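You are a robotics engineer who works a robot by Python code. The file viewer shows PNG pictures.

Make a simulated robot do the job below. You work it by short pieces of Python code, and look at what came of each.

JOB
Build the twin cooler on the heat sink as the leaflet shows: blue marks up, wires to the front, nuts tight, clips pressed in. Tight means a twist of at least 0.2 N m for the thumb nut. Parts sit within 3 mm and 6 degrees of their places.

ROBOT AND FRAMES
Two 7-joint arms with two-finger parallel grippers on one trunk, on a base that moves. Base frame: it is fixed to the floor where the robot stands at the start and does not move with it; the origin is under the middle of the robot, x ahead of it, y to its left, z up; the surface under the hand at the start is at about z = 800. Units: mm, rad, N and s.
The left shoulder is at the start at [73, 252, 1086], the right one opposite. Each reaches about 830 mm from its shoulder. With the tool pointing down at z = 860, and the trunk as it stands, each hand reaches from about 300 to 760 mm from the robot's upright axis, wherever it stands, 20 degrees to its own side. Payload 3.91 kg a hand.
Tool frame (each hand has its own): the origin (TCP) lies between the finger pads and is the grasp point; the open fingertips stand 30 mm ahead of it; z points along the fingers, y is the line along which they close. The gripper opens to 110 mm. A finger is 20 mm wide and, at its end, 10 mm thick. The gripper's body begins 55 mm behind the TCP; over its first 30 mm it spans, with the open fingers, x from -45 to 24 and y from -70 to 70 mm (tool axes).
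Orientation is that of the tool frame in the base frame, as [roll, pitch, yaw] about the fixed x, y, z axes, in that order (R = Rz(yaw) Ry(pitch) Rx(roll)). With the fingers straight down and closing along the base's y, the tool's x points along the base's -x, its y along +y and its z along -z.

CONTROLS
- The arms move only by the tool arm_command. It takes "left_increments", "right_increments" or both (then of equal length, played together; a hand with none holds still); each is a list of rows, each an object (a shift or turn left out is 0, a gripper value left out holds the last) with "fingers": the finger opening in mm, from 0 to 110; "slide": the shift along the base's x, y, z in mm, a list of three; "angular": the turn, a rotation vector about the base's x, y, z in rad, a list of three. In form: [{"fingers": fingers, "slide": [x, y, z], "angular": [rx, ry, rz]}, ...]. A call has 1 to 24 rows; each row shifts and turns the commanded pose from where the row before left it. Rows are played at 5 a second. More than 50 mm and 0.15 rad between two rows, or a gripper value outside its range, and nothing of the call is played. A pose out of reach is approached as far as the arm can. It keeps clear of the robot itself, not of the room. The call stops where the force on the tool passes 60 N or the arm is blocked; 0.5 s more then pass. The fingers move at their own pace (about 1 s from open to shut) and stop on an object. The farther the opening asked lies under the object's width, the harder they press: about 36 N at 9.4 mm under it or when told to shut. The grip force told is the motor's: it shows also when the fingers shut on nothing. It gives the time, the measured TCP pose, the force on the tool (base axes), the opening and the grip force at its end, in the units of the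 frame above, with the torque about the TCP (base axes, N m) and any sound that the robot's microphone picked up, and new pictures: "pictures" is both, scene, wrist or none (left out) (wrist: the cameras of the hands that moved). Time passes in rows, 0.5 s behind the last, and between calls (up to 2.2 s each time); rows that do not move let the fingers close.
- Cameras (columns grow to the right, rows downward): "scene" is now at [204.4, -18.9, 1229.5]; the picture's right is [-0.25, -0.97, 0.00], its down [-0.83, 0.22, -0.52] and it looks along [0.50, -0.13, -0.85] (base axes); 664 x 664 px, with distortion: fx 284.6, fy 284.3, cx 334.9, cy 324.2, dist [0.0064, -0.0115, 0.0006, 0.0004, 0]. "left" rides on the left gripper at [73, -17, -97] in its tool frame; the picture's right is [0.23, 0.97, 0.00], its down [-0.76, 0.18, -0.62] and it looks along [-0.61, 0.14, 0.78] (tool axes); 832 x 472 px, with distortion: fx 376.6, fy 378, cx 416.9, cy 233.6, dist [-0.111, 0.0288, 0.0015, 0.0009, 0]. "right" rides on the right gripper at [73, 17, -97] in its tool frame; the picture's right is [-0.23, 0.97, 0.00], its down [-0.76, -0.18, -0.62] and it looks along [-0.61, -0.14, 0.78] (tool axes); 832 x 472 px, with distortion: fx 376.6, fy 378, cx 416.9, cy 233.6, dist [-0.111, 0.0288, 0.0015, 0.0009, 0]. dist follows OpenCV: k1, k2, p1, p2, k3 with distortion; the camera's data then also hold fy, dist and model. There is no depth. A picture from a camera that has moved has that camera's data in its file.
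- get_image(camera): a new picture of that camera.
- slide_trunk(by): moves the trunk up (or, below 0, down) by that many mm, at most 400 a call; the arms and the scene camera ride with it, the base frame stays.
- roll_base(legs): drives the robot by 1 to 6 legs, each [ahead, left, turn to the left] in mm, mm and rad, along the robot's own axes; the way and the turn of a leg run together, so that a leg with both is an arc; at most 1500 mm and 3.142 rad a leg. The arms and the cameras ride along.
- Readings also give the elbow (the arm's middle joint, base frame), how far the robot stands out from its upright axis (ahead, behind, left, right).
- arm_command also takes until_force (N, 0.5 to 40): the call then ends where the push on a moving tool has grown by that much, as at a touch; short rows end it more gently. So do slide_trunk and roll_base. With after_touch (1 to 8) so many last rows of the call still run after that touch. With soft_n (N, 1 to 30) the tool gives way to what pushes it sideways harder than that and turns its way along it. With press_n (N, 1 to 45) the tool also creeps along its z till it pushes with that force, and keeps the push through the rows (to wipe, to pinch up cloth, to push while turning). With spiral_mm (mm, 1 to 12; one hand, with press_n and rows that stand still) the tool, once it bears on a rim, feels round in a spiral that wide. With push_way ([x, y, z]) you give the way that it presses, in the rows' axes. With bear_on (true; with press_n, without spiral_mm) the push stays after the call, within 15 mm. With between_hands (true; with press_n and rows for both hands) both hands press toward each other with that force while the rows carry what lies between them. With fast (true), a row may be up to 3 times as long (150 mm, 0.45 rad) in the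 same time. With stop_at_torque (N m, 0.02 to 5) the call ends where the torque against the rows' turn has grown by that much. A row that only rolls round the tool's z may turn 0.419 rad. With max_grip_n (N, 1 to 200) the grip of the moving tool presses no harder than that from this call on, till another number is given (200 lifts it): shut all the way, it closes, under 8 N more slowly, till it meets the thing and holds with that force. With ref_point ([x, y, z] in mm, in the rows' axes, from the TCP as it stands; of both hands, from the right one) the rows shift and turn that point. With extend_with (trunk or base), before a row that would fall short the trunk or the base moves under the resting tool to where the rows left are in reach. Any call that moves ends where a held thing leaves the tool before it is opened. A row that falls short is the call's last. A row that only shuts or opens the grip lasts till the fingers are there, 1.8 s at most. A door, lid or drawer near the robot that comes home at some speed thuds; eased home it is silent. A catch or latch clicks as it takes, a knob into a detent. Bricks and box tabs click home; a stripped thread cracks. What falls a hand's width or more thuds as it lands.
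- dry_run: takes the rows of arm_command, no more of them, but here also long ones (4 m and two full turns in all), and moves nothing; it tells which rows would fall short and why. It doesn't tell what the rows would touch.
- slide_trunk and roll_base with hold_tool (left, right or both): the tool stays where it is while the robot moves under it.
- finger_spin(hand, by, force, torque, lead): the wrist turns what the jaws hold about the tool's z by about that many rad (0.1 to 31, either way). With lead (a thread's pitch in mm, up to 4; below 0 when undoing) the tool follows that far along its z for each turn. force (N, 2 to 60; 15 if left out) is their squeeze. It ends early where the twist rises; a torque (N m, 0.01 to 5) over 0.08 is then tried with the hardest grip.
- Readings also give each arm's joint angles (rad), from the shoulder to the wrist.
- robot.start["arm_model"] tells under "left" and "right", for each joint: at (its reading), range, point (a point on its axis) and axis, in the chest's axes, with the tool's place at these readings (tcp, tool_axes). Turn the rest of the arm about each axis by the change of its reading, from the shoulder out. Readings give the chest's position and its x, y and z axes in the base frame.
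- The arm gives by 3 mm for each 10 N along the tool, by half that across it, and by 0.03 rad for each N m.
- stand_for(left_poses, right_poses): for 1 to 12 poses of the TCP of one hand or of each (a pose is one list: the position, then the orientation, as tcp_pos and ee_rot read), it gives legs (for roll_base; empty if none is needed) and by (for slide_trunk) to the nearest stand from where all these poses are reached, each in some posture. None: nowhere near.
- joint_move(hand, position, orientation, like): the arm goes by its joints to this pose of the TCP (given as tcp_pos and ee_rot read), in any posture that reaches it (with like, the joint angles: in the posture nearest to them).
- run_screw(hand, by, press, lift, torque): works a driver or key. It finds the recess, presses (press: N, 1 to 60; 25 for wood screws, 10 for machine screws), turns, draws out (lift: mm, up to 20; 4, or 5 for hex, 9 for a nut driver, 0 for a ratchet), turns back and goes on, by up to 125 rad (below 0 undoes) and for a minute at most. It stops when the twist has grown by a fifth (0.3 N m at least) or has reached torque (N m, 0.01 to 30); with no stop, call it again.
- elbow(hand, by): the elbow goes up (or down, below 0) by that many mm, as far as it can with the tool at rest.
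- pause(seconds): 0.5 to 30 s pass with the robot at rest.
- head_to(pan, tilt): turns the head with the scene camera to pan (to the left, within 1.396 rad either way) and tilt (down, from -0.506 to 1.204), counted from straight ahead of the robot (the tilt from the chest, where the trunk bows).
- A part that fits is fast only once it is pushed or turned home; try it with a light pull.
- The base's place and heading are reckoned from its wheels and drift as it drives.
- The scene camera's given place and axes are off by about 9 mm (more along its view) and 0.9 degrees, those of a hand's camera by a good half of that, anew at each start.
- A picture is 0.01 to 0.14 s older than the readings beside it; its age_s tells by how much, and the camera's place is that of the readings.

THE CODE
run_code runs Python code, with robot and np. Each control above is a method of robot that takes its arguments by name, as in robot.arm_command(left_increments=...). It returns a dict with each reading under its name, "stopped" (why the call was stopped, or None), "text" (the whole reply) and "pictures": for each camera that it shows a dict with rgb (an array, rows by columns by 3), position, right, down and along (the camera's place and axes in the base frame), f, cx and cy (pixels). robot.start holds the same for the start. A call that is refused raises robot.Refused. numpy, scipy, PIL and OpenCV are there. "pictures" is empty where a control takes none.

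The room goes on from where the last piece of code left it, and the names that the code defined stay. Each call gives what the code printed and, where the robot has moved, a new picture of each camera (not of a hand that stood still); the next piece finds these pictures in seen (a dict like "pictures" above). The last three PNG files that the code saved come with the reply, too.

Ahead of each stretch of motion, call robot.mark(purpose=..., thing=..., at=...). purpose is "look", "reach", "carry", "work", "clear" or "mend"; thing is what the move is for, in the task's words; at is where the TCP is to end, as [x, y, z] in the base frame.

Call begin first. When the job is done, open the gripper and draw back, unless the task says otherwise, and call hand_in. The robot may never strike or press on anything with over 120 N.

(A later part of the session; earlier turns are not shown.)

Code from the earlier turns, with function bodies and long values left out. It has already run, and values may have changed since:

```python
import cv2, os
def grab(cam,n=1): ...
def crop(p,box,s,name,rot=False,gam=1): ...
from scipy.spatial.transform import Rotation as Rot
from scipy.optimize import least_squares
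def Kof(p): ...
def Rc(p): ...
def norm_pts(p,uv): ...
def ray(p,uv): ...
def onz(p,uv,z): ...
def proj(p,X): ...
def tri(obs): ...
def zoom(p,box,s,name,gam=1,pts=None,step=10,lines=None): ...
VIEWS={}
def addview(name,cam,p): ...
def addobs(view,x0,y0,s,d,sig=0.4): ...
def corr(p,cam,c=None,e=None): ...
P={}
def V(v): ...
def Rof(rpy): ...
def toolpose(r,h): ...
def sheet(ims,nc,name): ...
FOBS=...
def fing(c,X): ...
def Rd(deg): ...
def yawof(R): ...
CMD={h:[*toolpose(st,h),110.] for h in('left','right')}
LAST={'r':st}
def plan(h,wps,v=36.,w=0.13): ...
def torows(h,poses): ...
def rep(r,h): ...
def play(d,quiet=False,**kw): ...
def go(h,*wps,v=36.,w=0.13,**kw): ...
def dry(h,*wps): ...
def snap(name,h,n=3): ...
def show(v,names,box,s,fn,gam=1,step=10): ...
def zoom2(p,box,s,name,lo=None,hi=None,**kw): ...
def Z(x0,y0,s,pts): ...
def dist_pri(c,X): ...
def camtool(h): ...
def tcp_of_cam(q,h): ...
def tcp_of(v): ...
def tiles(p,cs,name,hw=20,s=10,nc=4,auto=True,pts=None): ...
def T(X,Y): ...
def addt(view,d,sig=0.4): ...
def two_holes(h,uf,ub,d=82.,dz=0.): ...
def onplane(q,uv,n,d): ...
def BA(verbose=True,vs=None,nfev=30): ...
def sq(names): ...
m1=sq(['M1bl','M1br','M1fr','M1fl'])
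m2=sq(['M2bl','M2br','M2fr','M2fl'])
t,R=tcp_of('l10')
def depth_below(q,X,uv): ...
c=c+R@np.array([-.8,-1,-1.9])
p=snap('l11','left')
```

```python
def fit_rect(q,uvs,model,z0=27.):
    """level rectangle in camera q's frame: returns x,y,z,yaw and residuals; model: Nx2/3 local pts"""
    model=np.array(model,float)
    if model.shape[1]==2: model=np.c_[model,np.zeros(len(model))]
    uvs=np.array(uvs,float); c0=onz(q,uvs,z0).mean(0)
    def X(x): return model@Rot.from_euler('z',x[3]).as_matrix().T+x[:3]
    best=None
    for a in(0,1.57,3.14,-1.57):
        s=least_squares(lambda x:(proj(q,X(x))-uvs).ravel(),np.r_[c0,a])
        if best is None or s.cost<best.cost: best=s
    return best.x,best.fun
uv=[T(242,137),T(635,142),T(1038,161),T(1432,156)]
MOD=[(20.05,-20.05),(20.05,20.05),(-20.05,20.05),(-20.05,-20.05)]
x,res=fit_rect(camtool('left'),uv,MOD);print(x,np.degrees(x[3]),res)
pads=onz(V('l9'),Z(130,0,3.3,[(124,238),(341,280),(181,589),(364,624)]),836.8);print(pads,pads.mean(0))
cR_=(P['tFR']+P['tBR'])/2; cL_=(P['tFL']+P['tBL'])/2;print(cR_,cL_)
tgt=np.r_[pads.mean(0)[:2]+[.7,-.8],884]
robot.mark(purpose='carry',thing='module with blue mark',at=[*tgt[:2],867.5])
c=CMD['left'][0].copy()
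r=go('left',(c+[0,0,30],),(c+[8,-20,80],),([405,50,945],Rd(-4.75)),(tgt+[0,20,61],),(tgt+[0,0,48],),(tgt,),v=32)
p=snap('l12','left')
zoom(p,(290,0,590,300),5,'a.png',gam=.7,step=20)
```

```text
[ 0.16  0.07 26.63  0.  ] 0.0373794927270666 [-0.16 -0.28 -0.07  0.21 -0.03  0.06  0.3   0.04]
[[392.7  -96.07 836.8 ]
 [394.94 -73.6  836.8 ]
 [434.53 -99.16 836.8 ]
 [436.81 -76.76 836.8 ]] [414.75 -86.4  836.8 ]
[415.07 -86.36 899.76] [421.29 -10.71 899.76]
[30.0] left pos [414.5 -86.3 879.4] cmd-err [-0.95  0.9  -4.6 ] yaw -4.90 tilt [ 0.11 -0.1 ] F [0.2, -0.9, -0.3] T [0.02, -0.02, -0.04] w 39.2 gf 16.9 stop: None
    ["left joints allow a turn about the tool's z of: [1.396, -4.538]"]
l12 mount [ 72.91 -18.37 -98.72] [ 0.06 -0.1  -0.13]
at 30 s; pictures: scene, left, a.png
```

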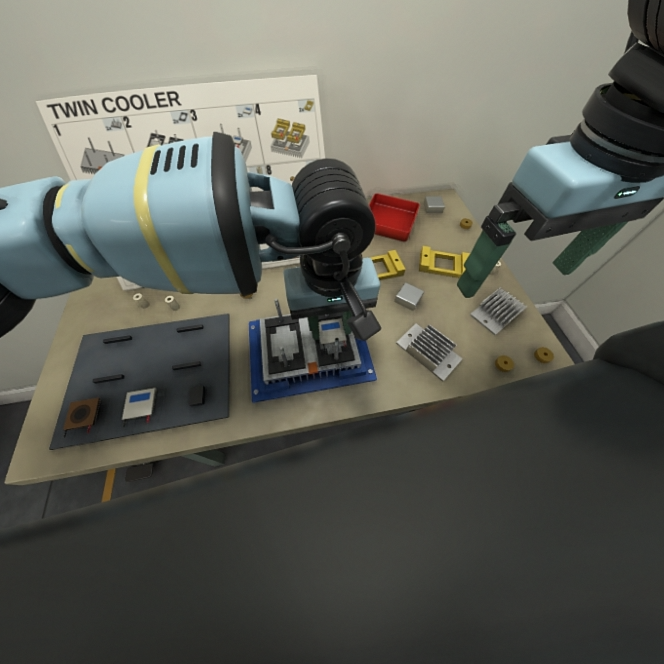

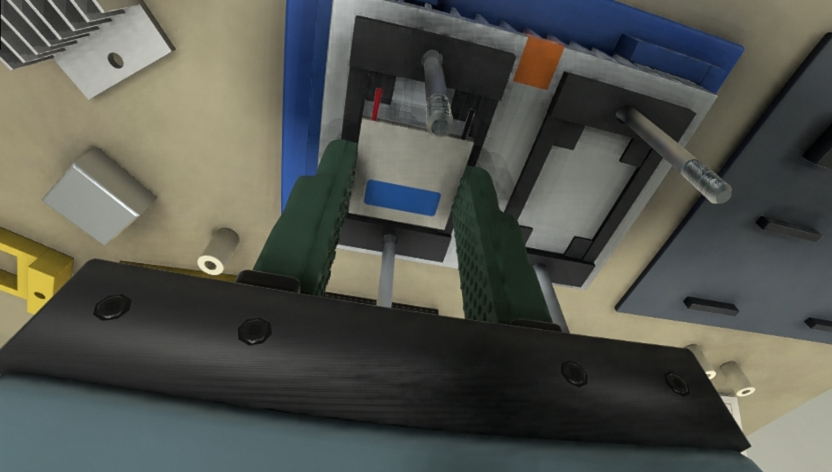

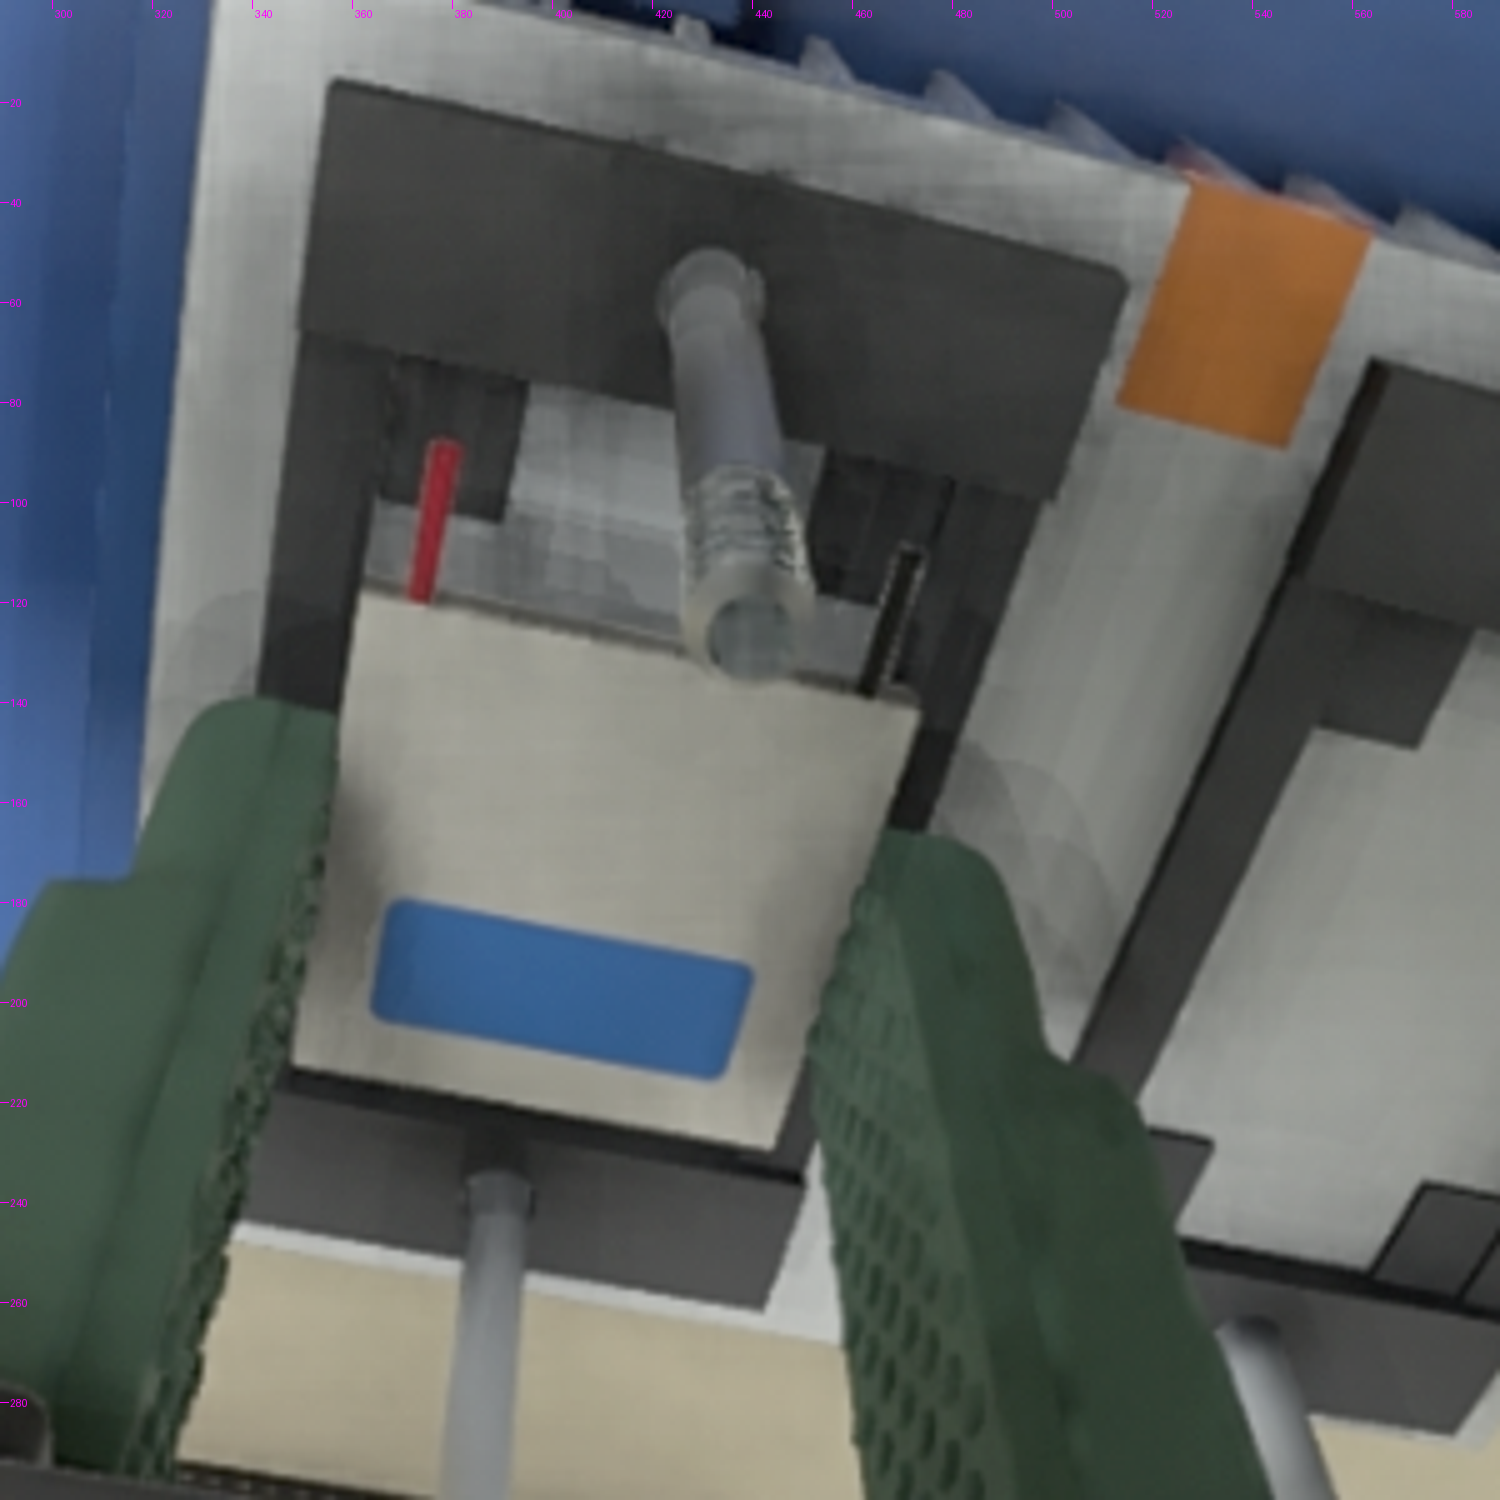

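```python
addobs('l12',290,0,5,dict(tFR=(753,637),oR=(1117,404),oL=(1287,450),pBL=(1484,1450)),.5)
addobs('l12',0,0,1,dict(tFL=(722,194.5),pFL=(716.5,95.5),sC=(210.5,264.5),F1b=(115.7,60)),1.0)
BA(['tFL','bFL'])
t,R=tcp_of('l12');print(t,yawof(R),np.degrees(R[:2,2]),CMD['left'][0])
print(LAST['r']['text'])
q=V('l12')
uv=Z(290,0,5,[(358,589),(921,713),(773,1151),(292,1064)])
x,res=fit_rect(camtool('left'),uv,MOD);print(x,np.degrees(x[3]),res); mc=t+R@x[:3];print('module',mc)
fr=Z(290,0,5,[(329,90),(1130,286),(765,1311)])
print(onz(q,fr,838.8))
xf,res=fit_rect(q,fr,[(-49,-28),(-49,28),(49,28)],838.8);print(xf,np.degrees(xf[3]),res)
print('pad',onz(q,Z(290,0,5,[(501,522),(377,497)]),836.8))
pl=onz(q,Z(290,0,5,[(1417,750),(1312,726),(1214,1141),(1422,1187)]),836.8);print(pl)
```

```text
cost 107.6 rms 0.26 big: [] GP [ 0.51  9.71 28.85] [0.25 0.09 0.79] fing rms 0.54
left mount [ 70.57 -11.72 -97.37] [ 0.31 -0.31  0.22] sd [0.2  0.44 0.43]
right mount [ 80.36  21.15 -99.13] [-0.26  0.39 -0.2 ] sd [0.38 0.57 0.53]
tFL [380.48  -7.38 899.74] [0.5  0.31 0.48]
bFL [380.51  -7.4  835.75] [0.5  0.31 0.45]
[414.76 -86.62 880.88] -4.7527804263489 [ 0.19 -0.17] [415.45 -87.2  884.  ]
time: 30.0
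left_tcp_pos: [414.5, -86.3, 879.4]
left_ee_rot: [-3.14, 0.002, 3.056]
left_force: [0.2, -0.9, -0.3]
left_ft_torque: [0.02, -0.02, -0.04]
left_gripper_width: 39.2
left_finger_force: 16.9
left_joint angles: [2.101, 0.0, -1.632, 1.637, -1.578, 1.506, -1.588]
left_elbow: [406.4, 221.4, 1089.2]
right_tcp_pos: [337.4, -269.2, 1038.5]
right_ee_rot: [-3.141, 0.0, -3.141]
right_force: [0.2, -0.2, 0.1]
right_ft_torque: [0.01, 0.0, 0.01]
right_gripper_width: 110.2
right_finger_force: 0.0
right_joint angles: [1.99, 1.072, -0.901, 2.367, 1.963, -2.0, 1.363]
right_elbow: [252.1, -532.8, 1090.3]
left joints allow a turn about the tool's z of: [1.396, -4.538]
trunk travel left (down, up): [-353.0, 162.0]
robot x, y, heading: [-3.5, -1.0, 0.0]
stands out: [478.0, 305.0, 307.0, 606.0]
chest position: [56.0, 0.7, 1100.9]
chest axes: [[0.8627, 0.0001, -0.5058], [0.0, 1.0, 0.0001], [0.5058, -0.0001, 0.8627]]
head pan, tilt: [-0.255, 1.023]
[ 0.29 -0.05 26.39  0.  ] 0.06967687899695421 [ 0.11  0.39  0.15 -0.28 -0.02  0.03 -0.27 -0.17]
module [414.56 -86.72 854.48]
[[ 364.21 -110.74  838.8 ]
 [ 368.9   -54.29  838.8 ]
 [ 467.99  -62.52  838.8 ]]
[415.09 -86.72 840.63  -0.08] -4.778520268312879 [-0.13 -0.03  0.11  0.14  0.04 -0.15]
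pad [[ 393.09  -96.38  836.8 ]
 [ 392.39 -105.89  836.8 ]]
[[400.69 -19.69 836.8 ]
 [400.07 -29.2  836.8 ]
 [442.34 -23.63 836.8 ]
 [444.76  -1.26 836.8 ]]
at 30 s; pictures: none, as the robot has not moved
```

```python
def touch(h,d,dz,f=3,v=3.,lead=None,**kw):
    """shift by d (xy) on the way, then go down by dz at most till a touch; keeps xy of the command"""
    c=CMD[h][0].copy(); Rk=CMD[h][1]; z0=toolpose(LAST['r'],h)[0][2]
    xy=c[:2]+np.array(d); lead=min(6,dz/3) if lead is None else lead
    r=go(h,([*xy,c[2]-lead],kw.pop('R',None)),([*xy,c[2]-dz],),v=v,until_force=f,**kw)
    if r['stopped']:
        CMD[h][0][:2]=xy; CMD[h][1]=LAST.get('R',Rk)
    return r
def play(d,quiet=False,**kw):
    n=max(len(x) for x in d.values())
    d={h:x+[x[-1]]*(n-len(x)) for h,x in d.items()}
    for i in range(0,n,24):
        a={h+'_increments':torows(h,x[i:i+24]) for h,x in d.items()}
        r=robot.arm_command(**a,**kw); LAST['r']=r
        for h,x in d.items():
            CMD[h]=list(x[i:i+24][-1]); LAST['R']=CMD[h][1]
        if r['stopped']: break
    if not quiet:
        for h in d: rep(r,h)
    if r['stopped'] or 'press_n' in kw or 'soft_n' in kw:
        for h in d: CMD[h][0],CMD[h][1]=toolpose(r,h)
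    return r
def rep(r,h):
    t,R=toolpose(r,h)
    print(f"[{r['time']:.1f}] {h} pos {t} cmd-err {t-CMD[h][0]} yaw {yawof(R):.2f} tilt {np.degrees(R[:2,2])} F {r[h+'_force']} T {r[h+'_ft_torque']} w {r[h+'_gripper_width']} gf {r[h+'_finger_force']}")
    ex=[l for l in r['text'].split('\n') if not l.startswith(('left_','right_','time','trunk travel','robot x','stands out','chest','head pan'))]
    if ex: print('   ',ex)
r=touch('left',[.4,0],15.5,f=3)
p=snap('l13','left')
zoom(p,(290,0,590,300),5,'a.png',gam=.7,step=20)
```

```text
[32.1] left pos [415.1 -87.6 869.1] cmd-err [-0.75 -0.4   0.6 ] yaw -4.90 tilt [ 0.11 -0.1 ] F [0.3, -0.4, 0.8] T [0.05, -0.02, -0.02] w 39.2 gf 16.8
    ["left joints allow a turn about the tool's z of: [1.396, -4.538]", "stopped in row 7 (left hand): the force on the tool changed by as much as was asked; the commanded pose now lies on the row's line, as far along as the tool got"]
l13 mount [ 73.26 -16.69 -96.92] [-0.07 -0.17 -0.04]
at 32 s; pictures: scene, left, a.png
```

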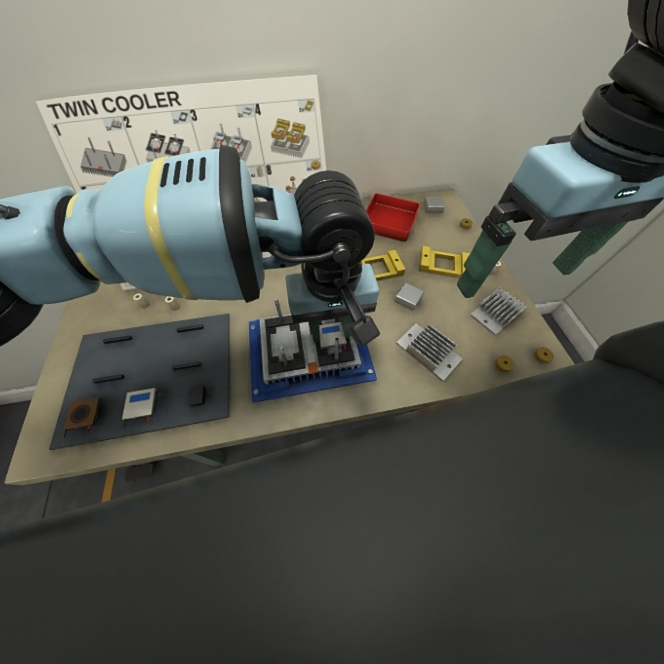

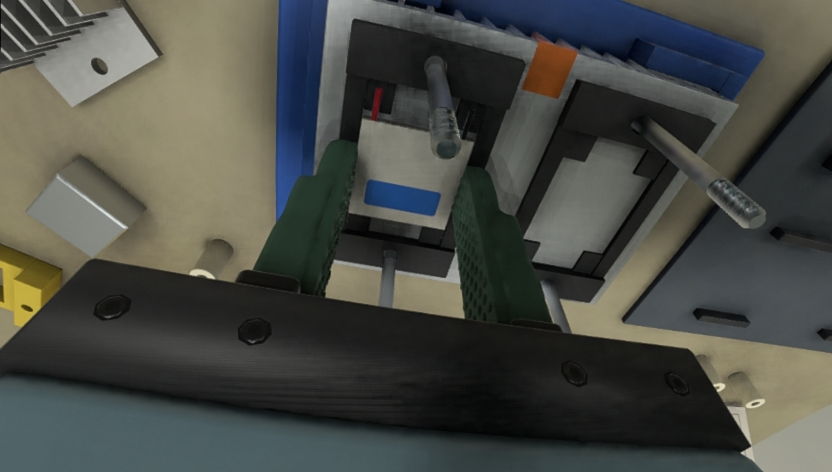

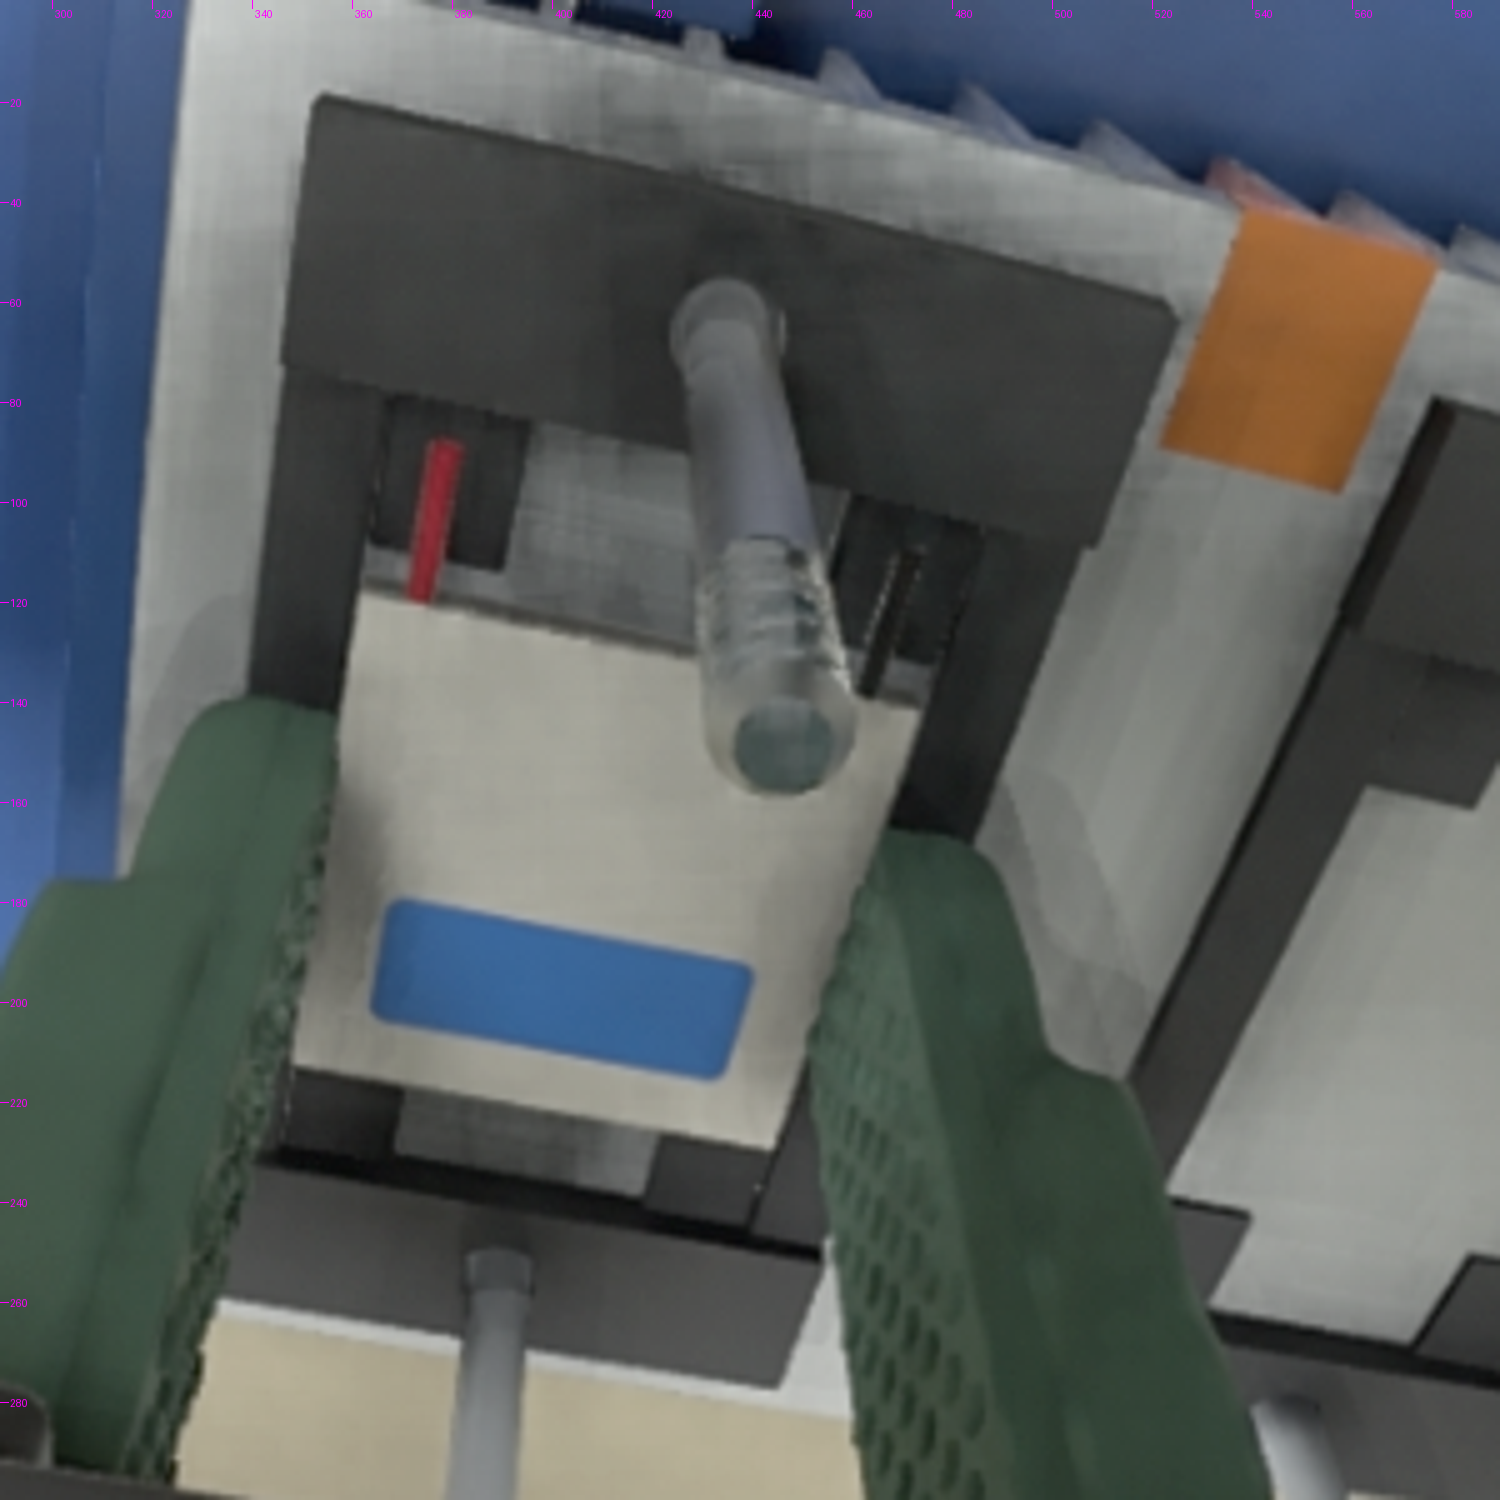

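```python
addobs('l13',290,0,5,dict(tFR=(784,745),oR=(1159,446),oL=(1341,494)),.5)
addobs('l13',0,0,1,dict(tFL=(756.5,219.3),pFL=(739.5,103),F1b=(99.3,66.2)),1.0)
BA(['tFL','bFL'])
t,R=tcp_of('l13');print(t,yawof(R),np.degrees(R[:2,2]),CMD['left'][0])
q=V('l13'); mc=t+R@x[:3];print('module',mc)
fr=Z(290,0,5,[(312,104),(1179,319),(779,1389)])
xf,res=fit_rect(q,fr,[(-49,-28),(-49,28),(49,28)],838.8);print(xf,np.degrees(xf[3]),res)
for z in(836.8,837.8,838.8): print('pad',onz(q,Z(290,0,5,[(503,571),(370,545)]),z))
print(tri([(V('l13'),Z(290,0,5,[(503,571)])[0]),(V('l9'),Z(130,0,3.3,[(124,238)])[0])]))
print(tri([(V('l13'),Z(290,0,5,[(312,104)])[0]),(V('l8'),Z(130,0,3.3,[(124,238)])[0])]))
print('left frame pads',onz(q,Z(290,0,5,[(1475,810),(1251,1215),(1469,1259)]),837.8))
```

```text
cost 109.7 rms 0.26 big: [] GP [ 0.51  9.71 28.87] [0.25 0.09 0.79] fing rms 0.54
left mount [ 70.58 -11.73 -97.34] [ 0.3  -0.31  0.22] sd [0.19 0.43 0.43]
right mount [ 80.36  21.13 -99.11] [-0.26  0.4  -0.2 ] sd [0.38 0.57 0.53]
tFL [380.5   -7.38 899.69] [0.49 0.3  0.47]
bFL [380.53  -7.4  835.73] [0.5  0.3  0.45]
[415.35 -87.22 869.17] -4.891249031161787 [ 0.27 -0.05] [415.85 -87.2  869.1 ]
module [415.18 -87.27 842.78]
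[414.94 -86.71 840.51  -0.09] -4.944279240796195 [-0.16  0.21  0.31 -0.08 -0.19 -0.21]
pad [[ 393.05  -96.01  836.8 ]
 [ 392.36 -105.49  836.8 ]]
pad [[ 392.67  -95.99  837.8 ]
 [ 391.99 -105.4   837.8 ]]
pad [[ 392.29  -95.96  838.8 ]
 [ 391.61 -105.3   838.8 ]]
(array([392.82, -96.  , 837.06]), [array([ 0.1, -0.3]), array([-0. ,  0.4])])
(array([374.04, -98.81, 882.92]), [array([21.4, 85.4]), array([-27.3, -58.8])])
left frame pads [[400.41 -20.2  837.8 ]
 [441.82 -24.27 837.8 ]
 [444.05  -2.09 837.8 ]]
at 32 s; pictures: none, as the robot has not moved
```

```python
r=go('left',(CMD['left'][0]+[-.3,.55,0.2],))
p=snap('l14','left')
robot.mark(purpose='clear',thing='module with blue mark',at=[415.5,-86.6,945])
zoom(p,(290,0,590,300),5,'b.png',gam=.7,step=20)
```

```text
[32.3] left pos [415.1 -87.6 869.1] cmd-err [-0.45 -0.95 -0.2 ] yaw -4.90 tilt [ 0.11 -0.1 ] F [0.1, 0.0, 0.0] T [-0.01, 0.0, 0.0] w 39.2 gf 17.0
    ["left joints allow a turn about the tool's z of: [1.396, -4.538]"]
l14 mount [ 73.26 -16.69 -96.92] [-0.07 -0.16 -0.04]
at 32 s; pictures: scene, b.png
```

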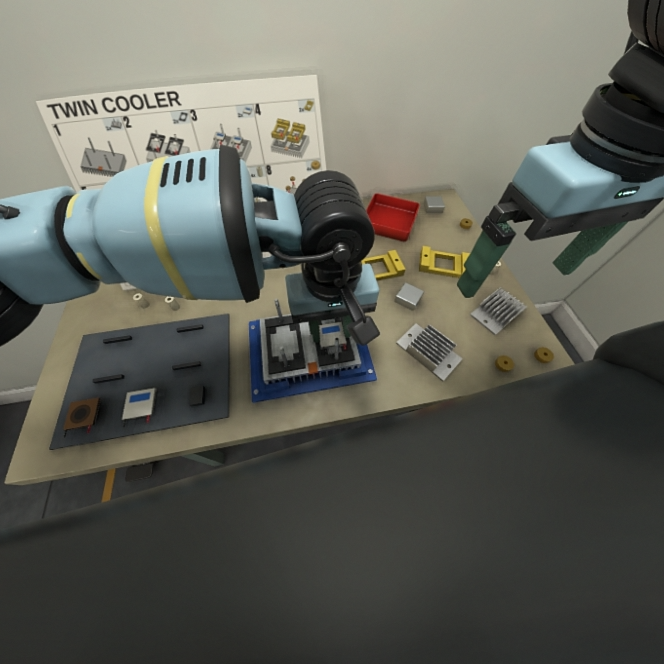

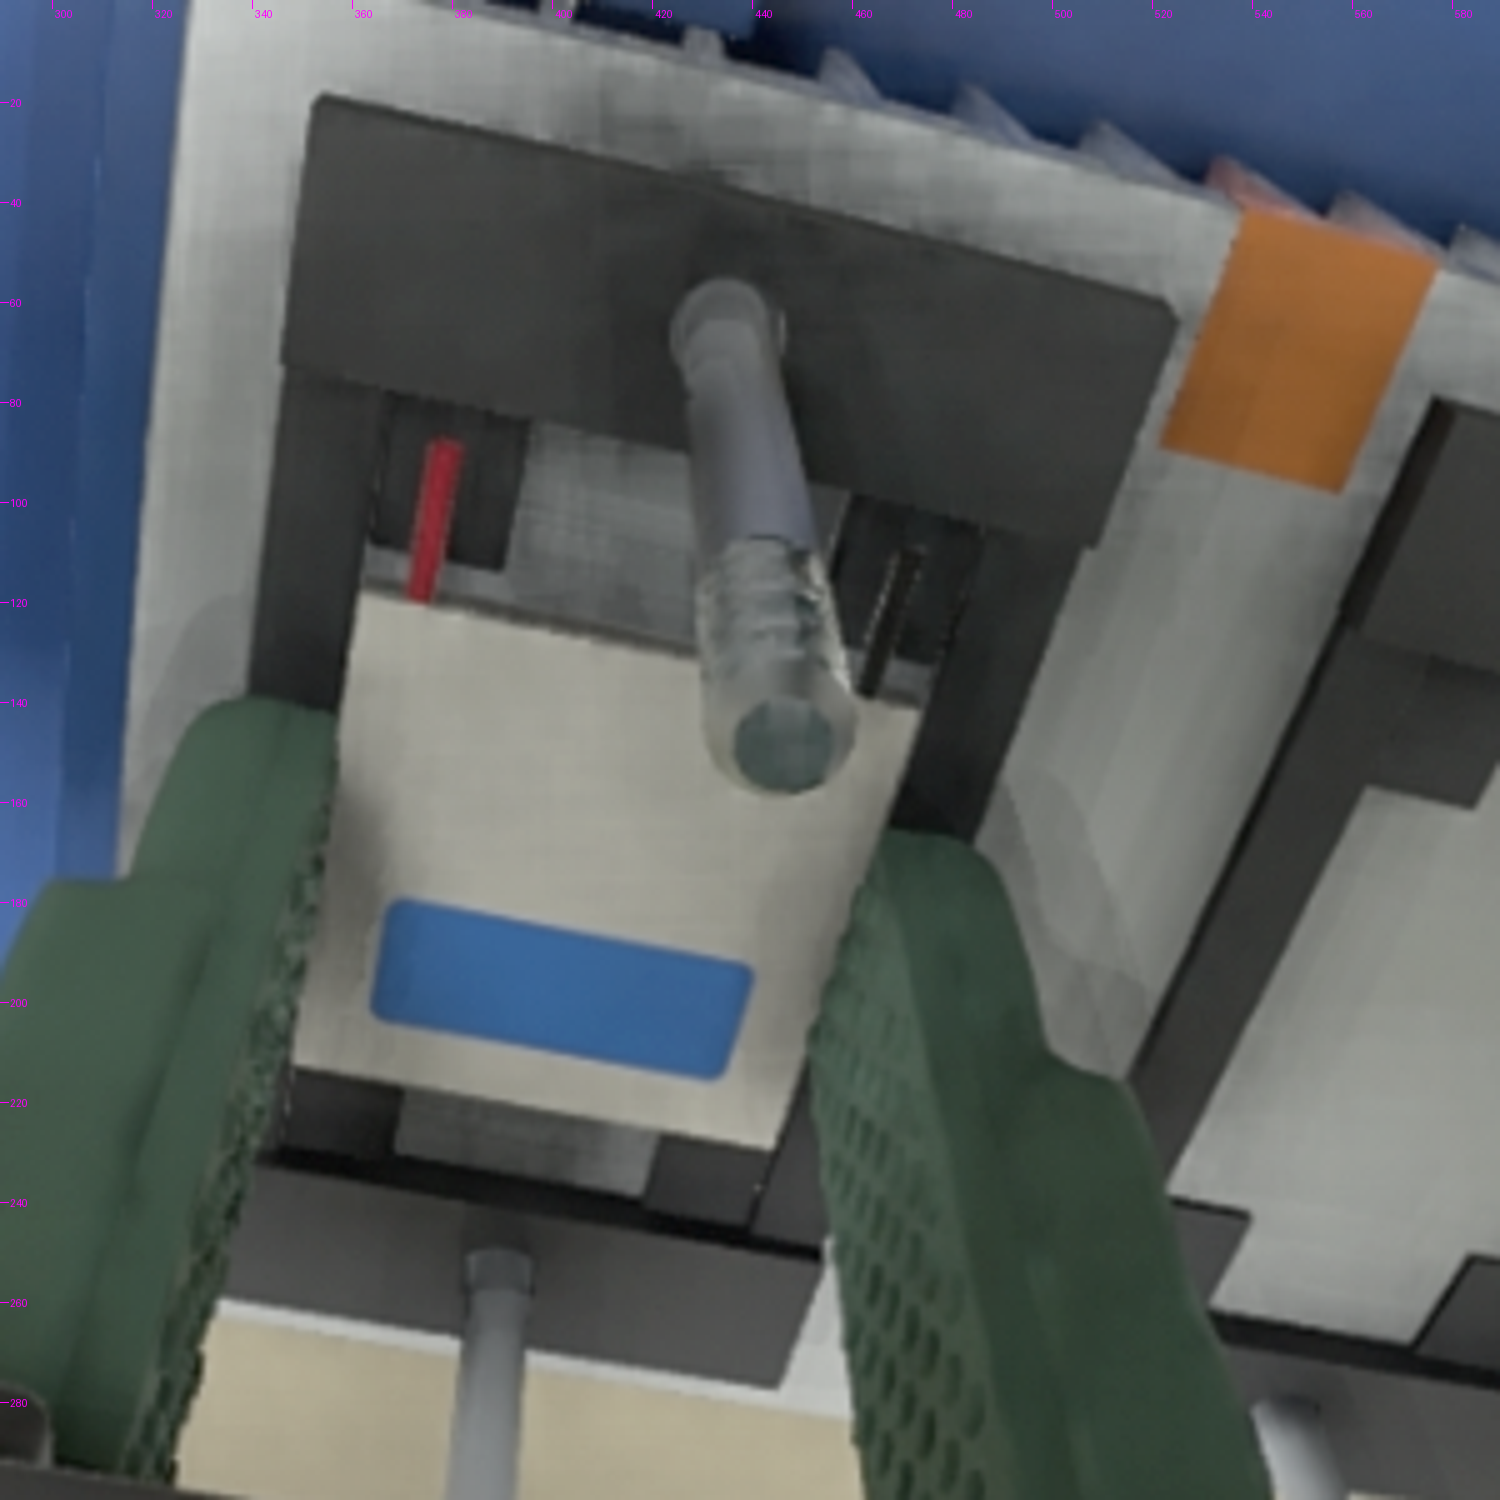

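```python
r=robot.pause(seconds=0.5);LAST['r']=r;rep(r,'left')
p=snap('l14','left')
def flow(a,b,c,hw=12):
    A=cv2.cvtColor(a['rgb'],cv2.COLOR_RGB2GRAY);B=cv2.cvtColor(b['rgb'],cv2.COLOR_RGB2GRAY)
    c=np.array(c,np.float32).reshape(-1,1,2)
    n,s,e=cv2.calcOpticalFlowPyrLK(A,B,c,None,winSize=(2*hw+1,2*hw+1),maxLevel=2)
    return (n-c).reshape(-1,2)
print(flow(VIEWS['l13'][1],p,[(521,89),(558,98),(446,148),(352,21),(445,277),(370,182)]))
```

```text
[32.8] left pos [415.1 -87.6 869.1] cmd-err [-0.45 -0.95 -0.2 ] yaw -4.90 tilt [ 0.11 -0.1 ] F [0.1, -0.5, -0.3] T [0.03, 0.02, -0.02] w 39.2 gf 16.3
l14 mount [ 73.26 -16.69 -96.92] [-0.06 -0.16 -0.04]
[[-0.04  0.14]
 [-0.04  0.01]
 [ 0.05 -0.1 ]
 [ 0.03  0.01]
 [ 0.04  0.06]
 [ 0.14 -0.07]]
at 33 s; pictures: scene
```

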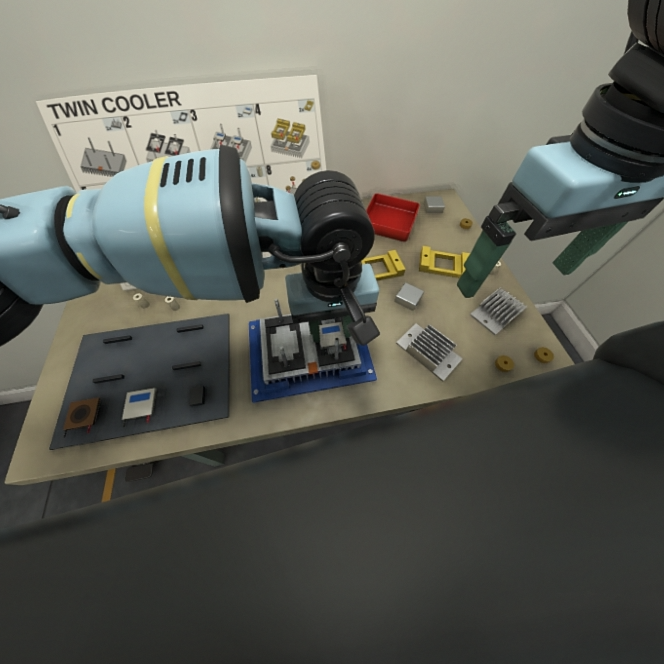

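```python
robot.mark(purpose='carry',thing='module with blue mark',at=[415.5,-86.6,869])
c=CMD['left'][0].copy();R_=CMD['left'][1];g=CMD['left'][2]
r=play({'left':[(c+[0,0,1.6],R_,g),(c+[0,0,-.1],R_,g)]})
p=snap('l14','left')
fl=flow(VIEWS['l13'][1],p,[(521,89),(558,98),(446,148),(352,21),(445,277),(370,182)]);print(fl)
zoom(p,(290,0,590,300),5,'b.png',gam=.7,step=20)
```

```text
[33.5] left pos [416.  -87.  868.7] cmd-err [ 0.45 -0.35 -0.5 ] yaw -4.90 tilt [ 0.11 -0.1 ] F [1.5, 0.4, 2.6] T [0.1, -0.01, -0.01] w 39.2 gf 16.9
    ["left joints allow a turn about the tool's z of: [1.396, -4.538]"]
l14 mount [ 74.55 -16.91 -97.62] [ 0.04 -0.04 -0.13]
[[-2.25 -1.  ]
 [-1.94 -0.98]
 [-3.79 -2.2 ]
 [-2.36 -1.15]
 [-1.62 -0.81]
 [-0.07  0.05]]
at 34 s; pictures: scene, b.png
```

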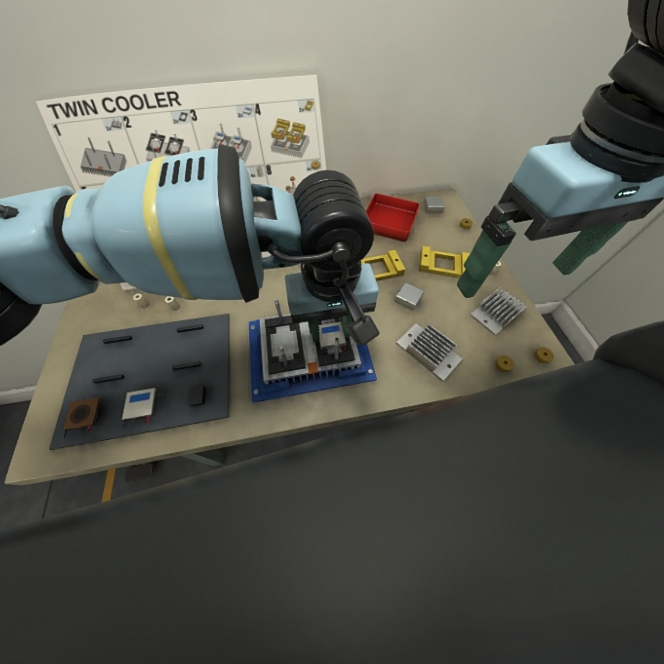

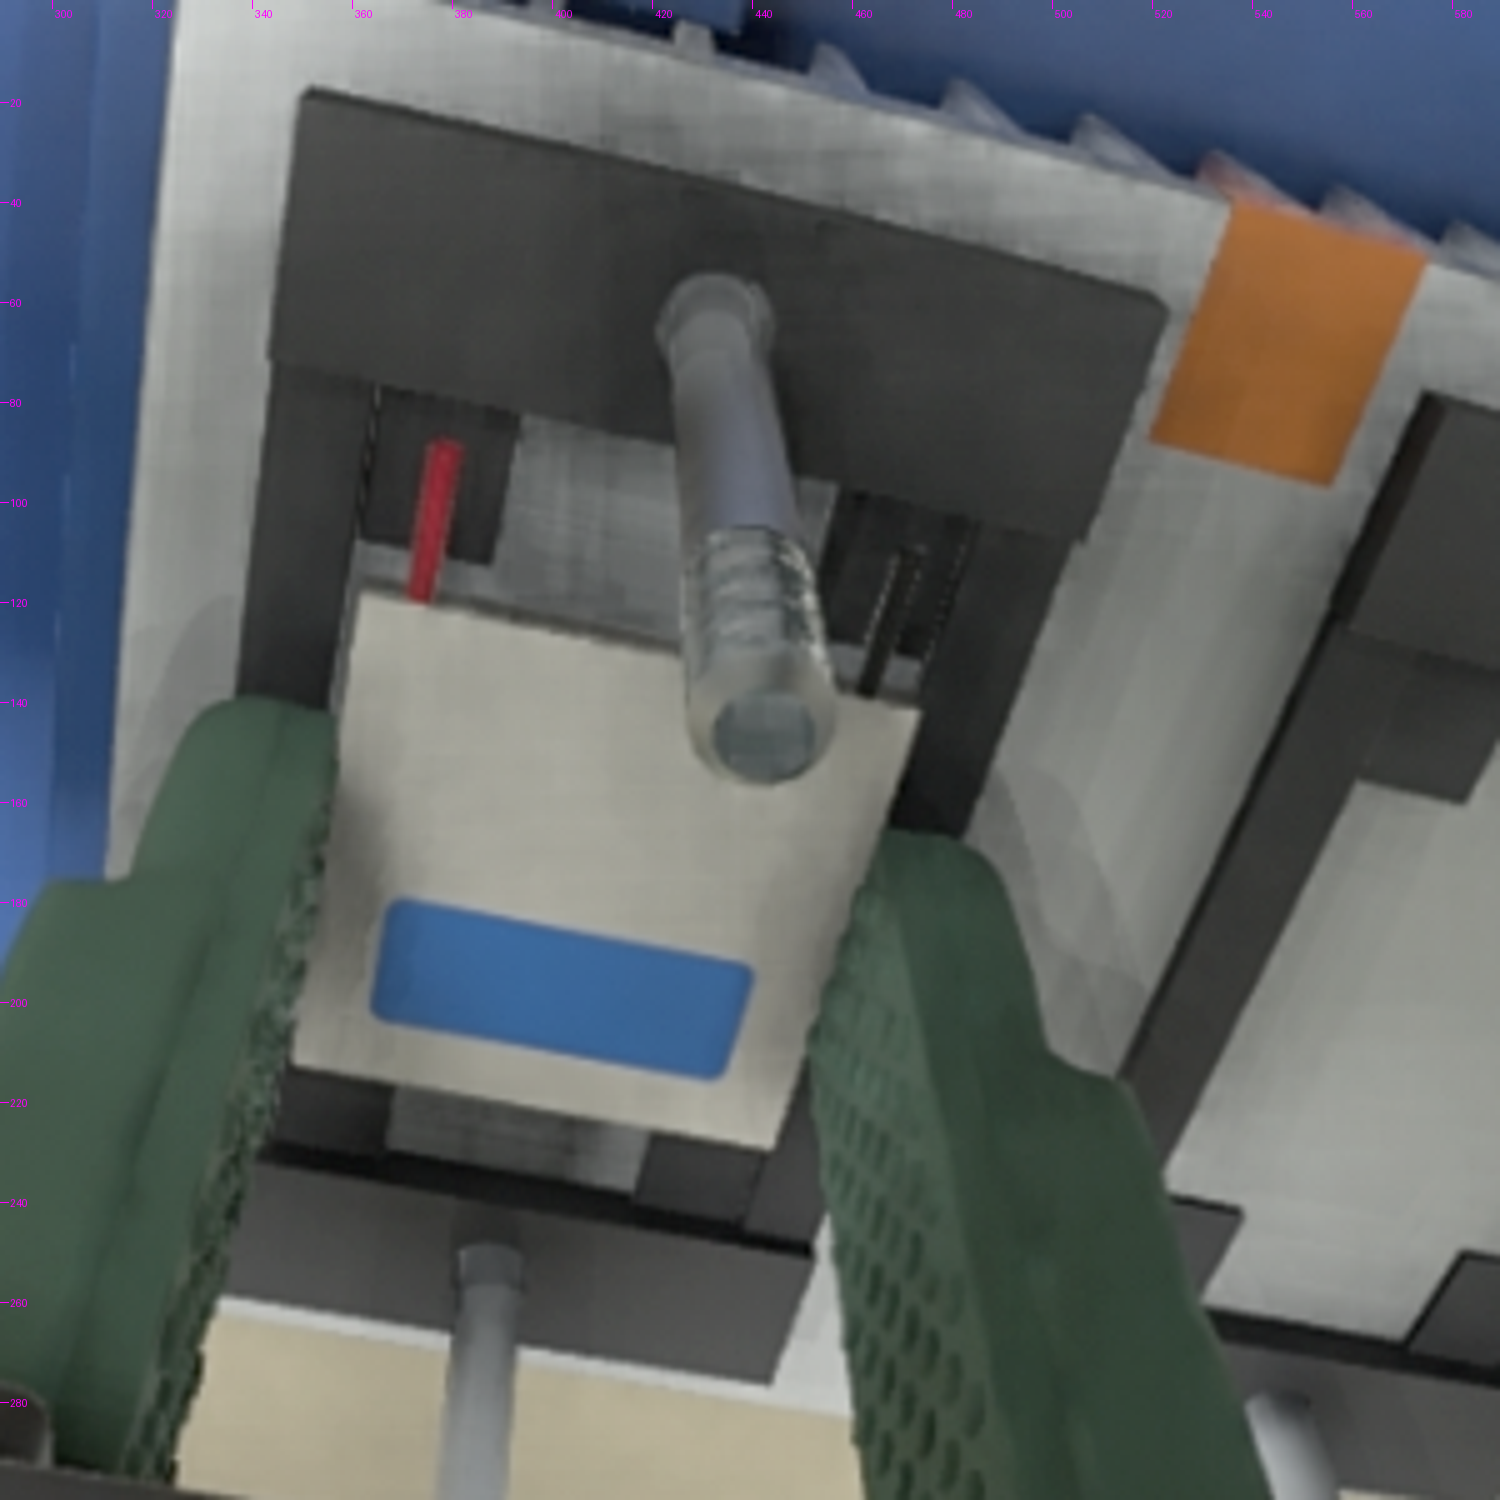

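```python
robot.mark(purpose='clear',thing='module with blue mark',at=[415.5,-86.6,945])
r=go('left',(None,None,48))
p=snap('l15','left')
zoom(p,(290,0,590,300),5,'b.png',gam=.7,step=20)
```

```text
[34.1] left pos [416.  -86.9 868.7] cmd-err [ 0.45 -0.25 -0.5 ] yaw -4.90 tilt [ 0.11 -0.1 ] F [-1.2, -0.1, -0.2] T [0.0, 0.01, -0.02] w 48.3 gf 0.1
    ["left joints allow a turn about the tool's z of: [1.396, -4.538]"]
l15 mount [ 74.54 -17.01 -97.62] [ 0.01 -0.04 -0.12]
at 34 s; pictures: scene, left, b.png
```

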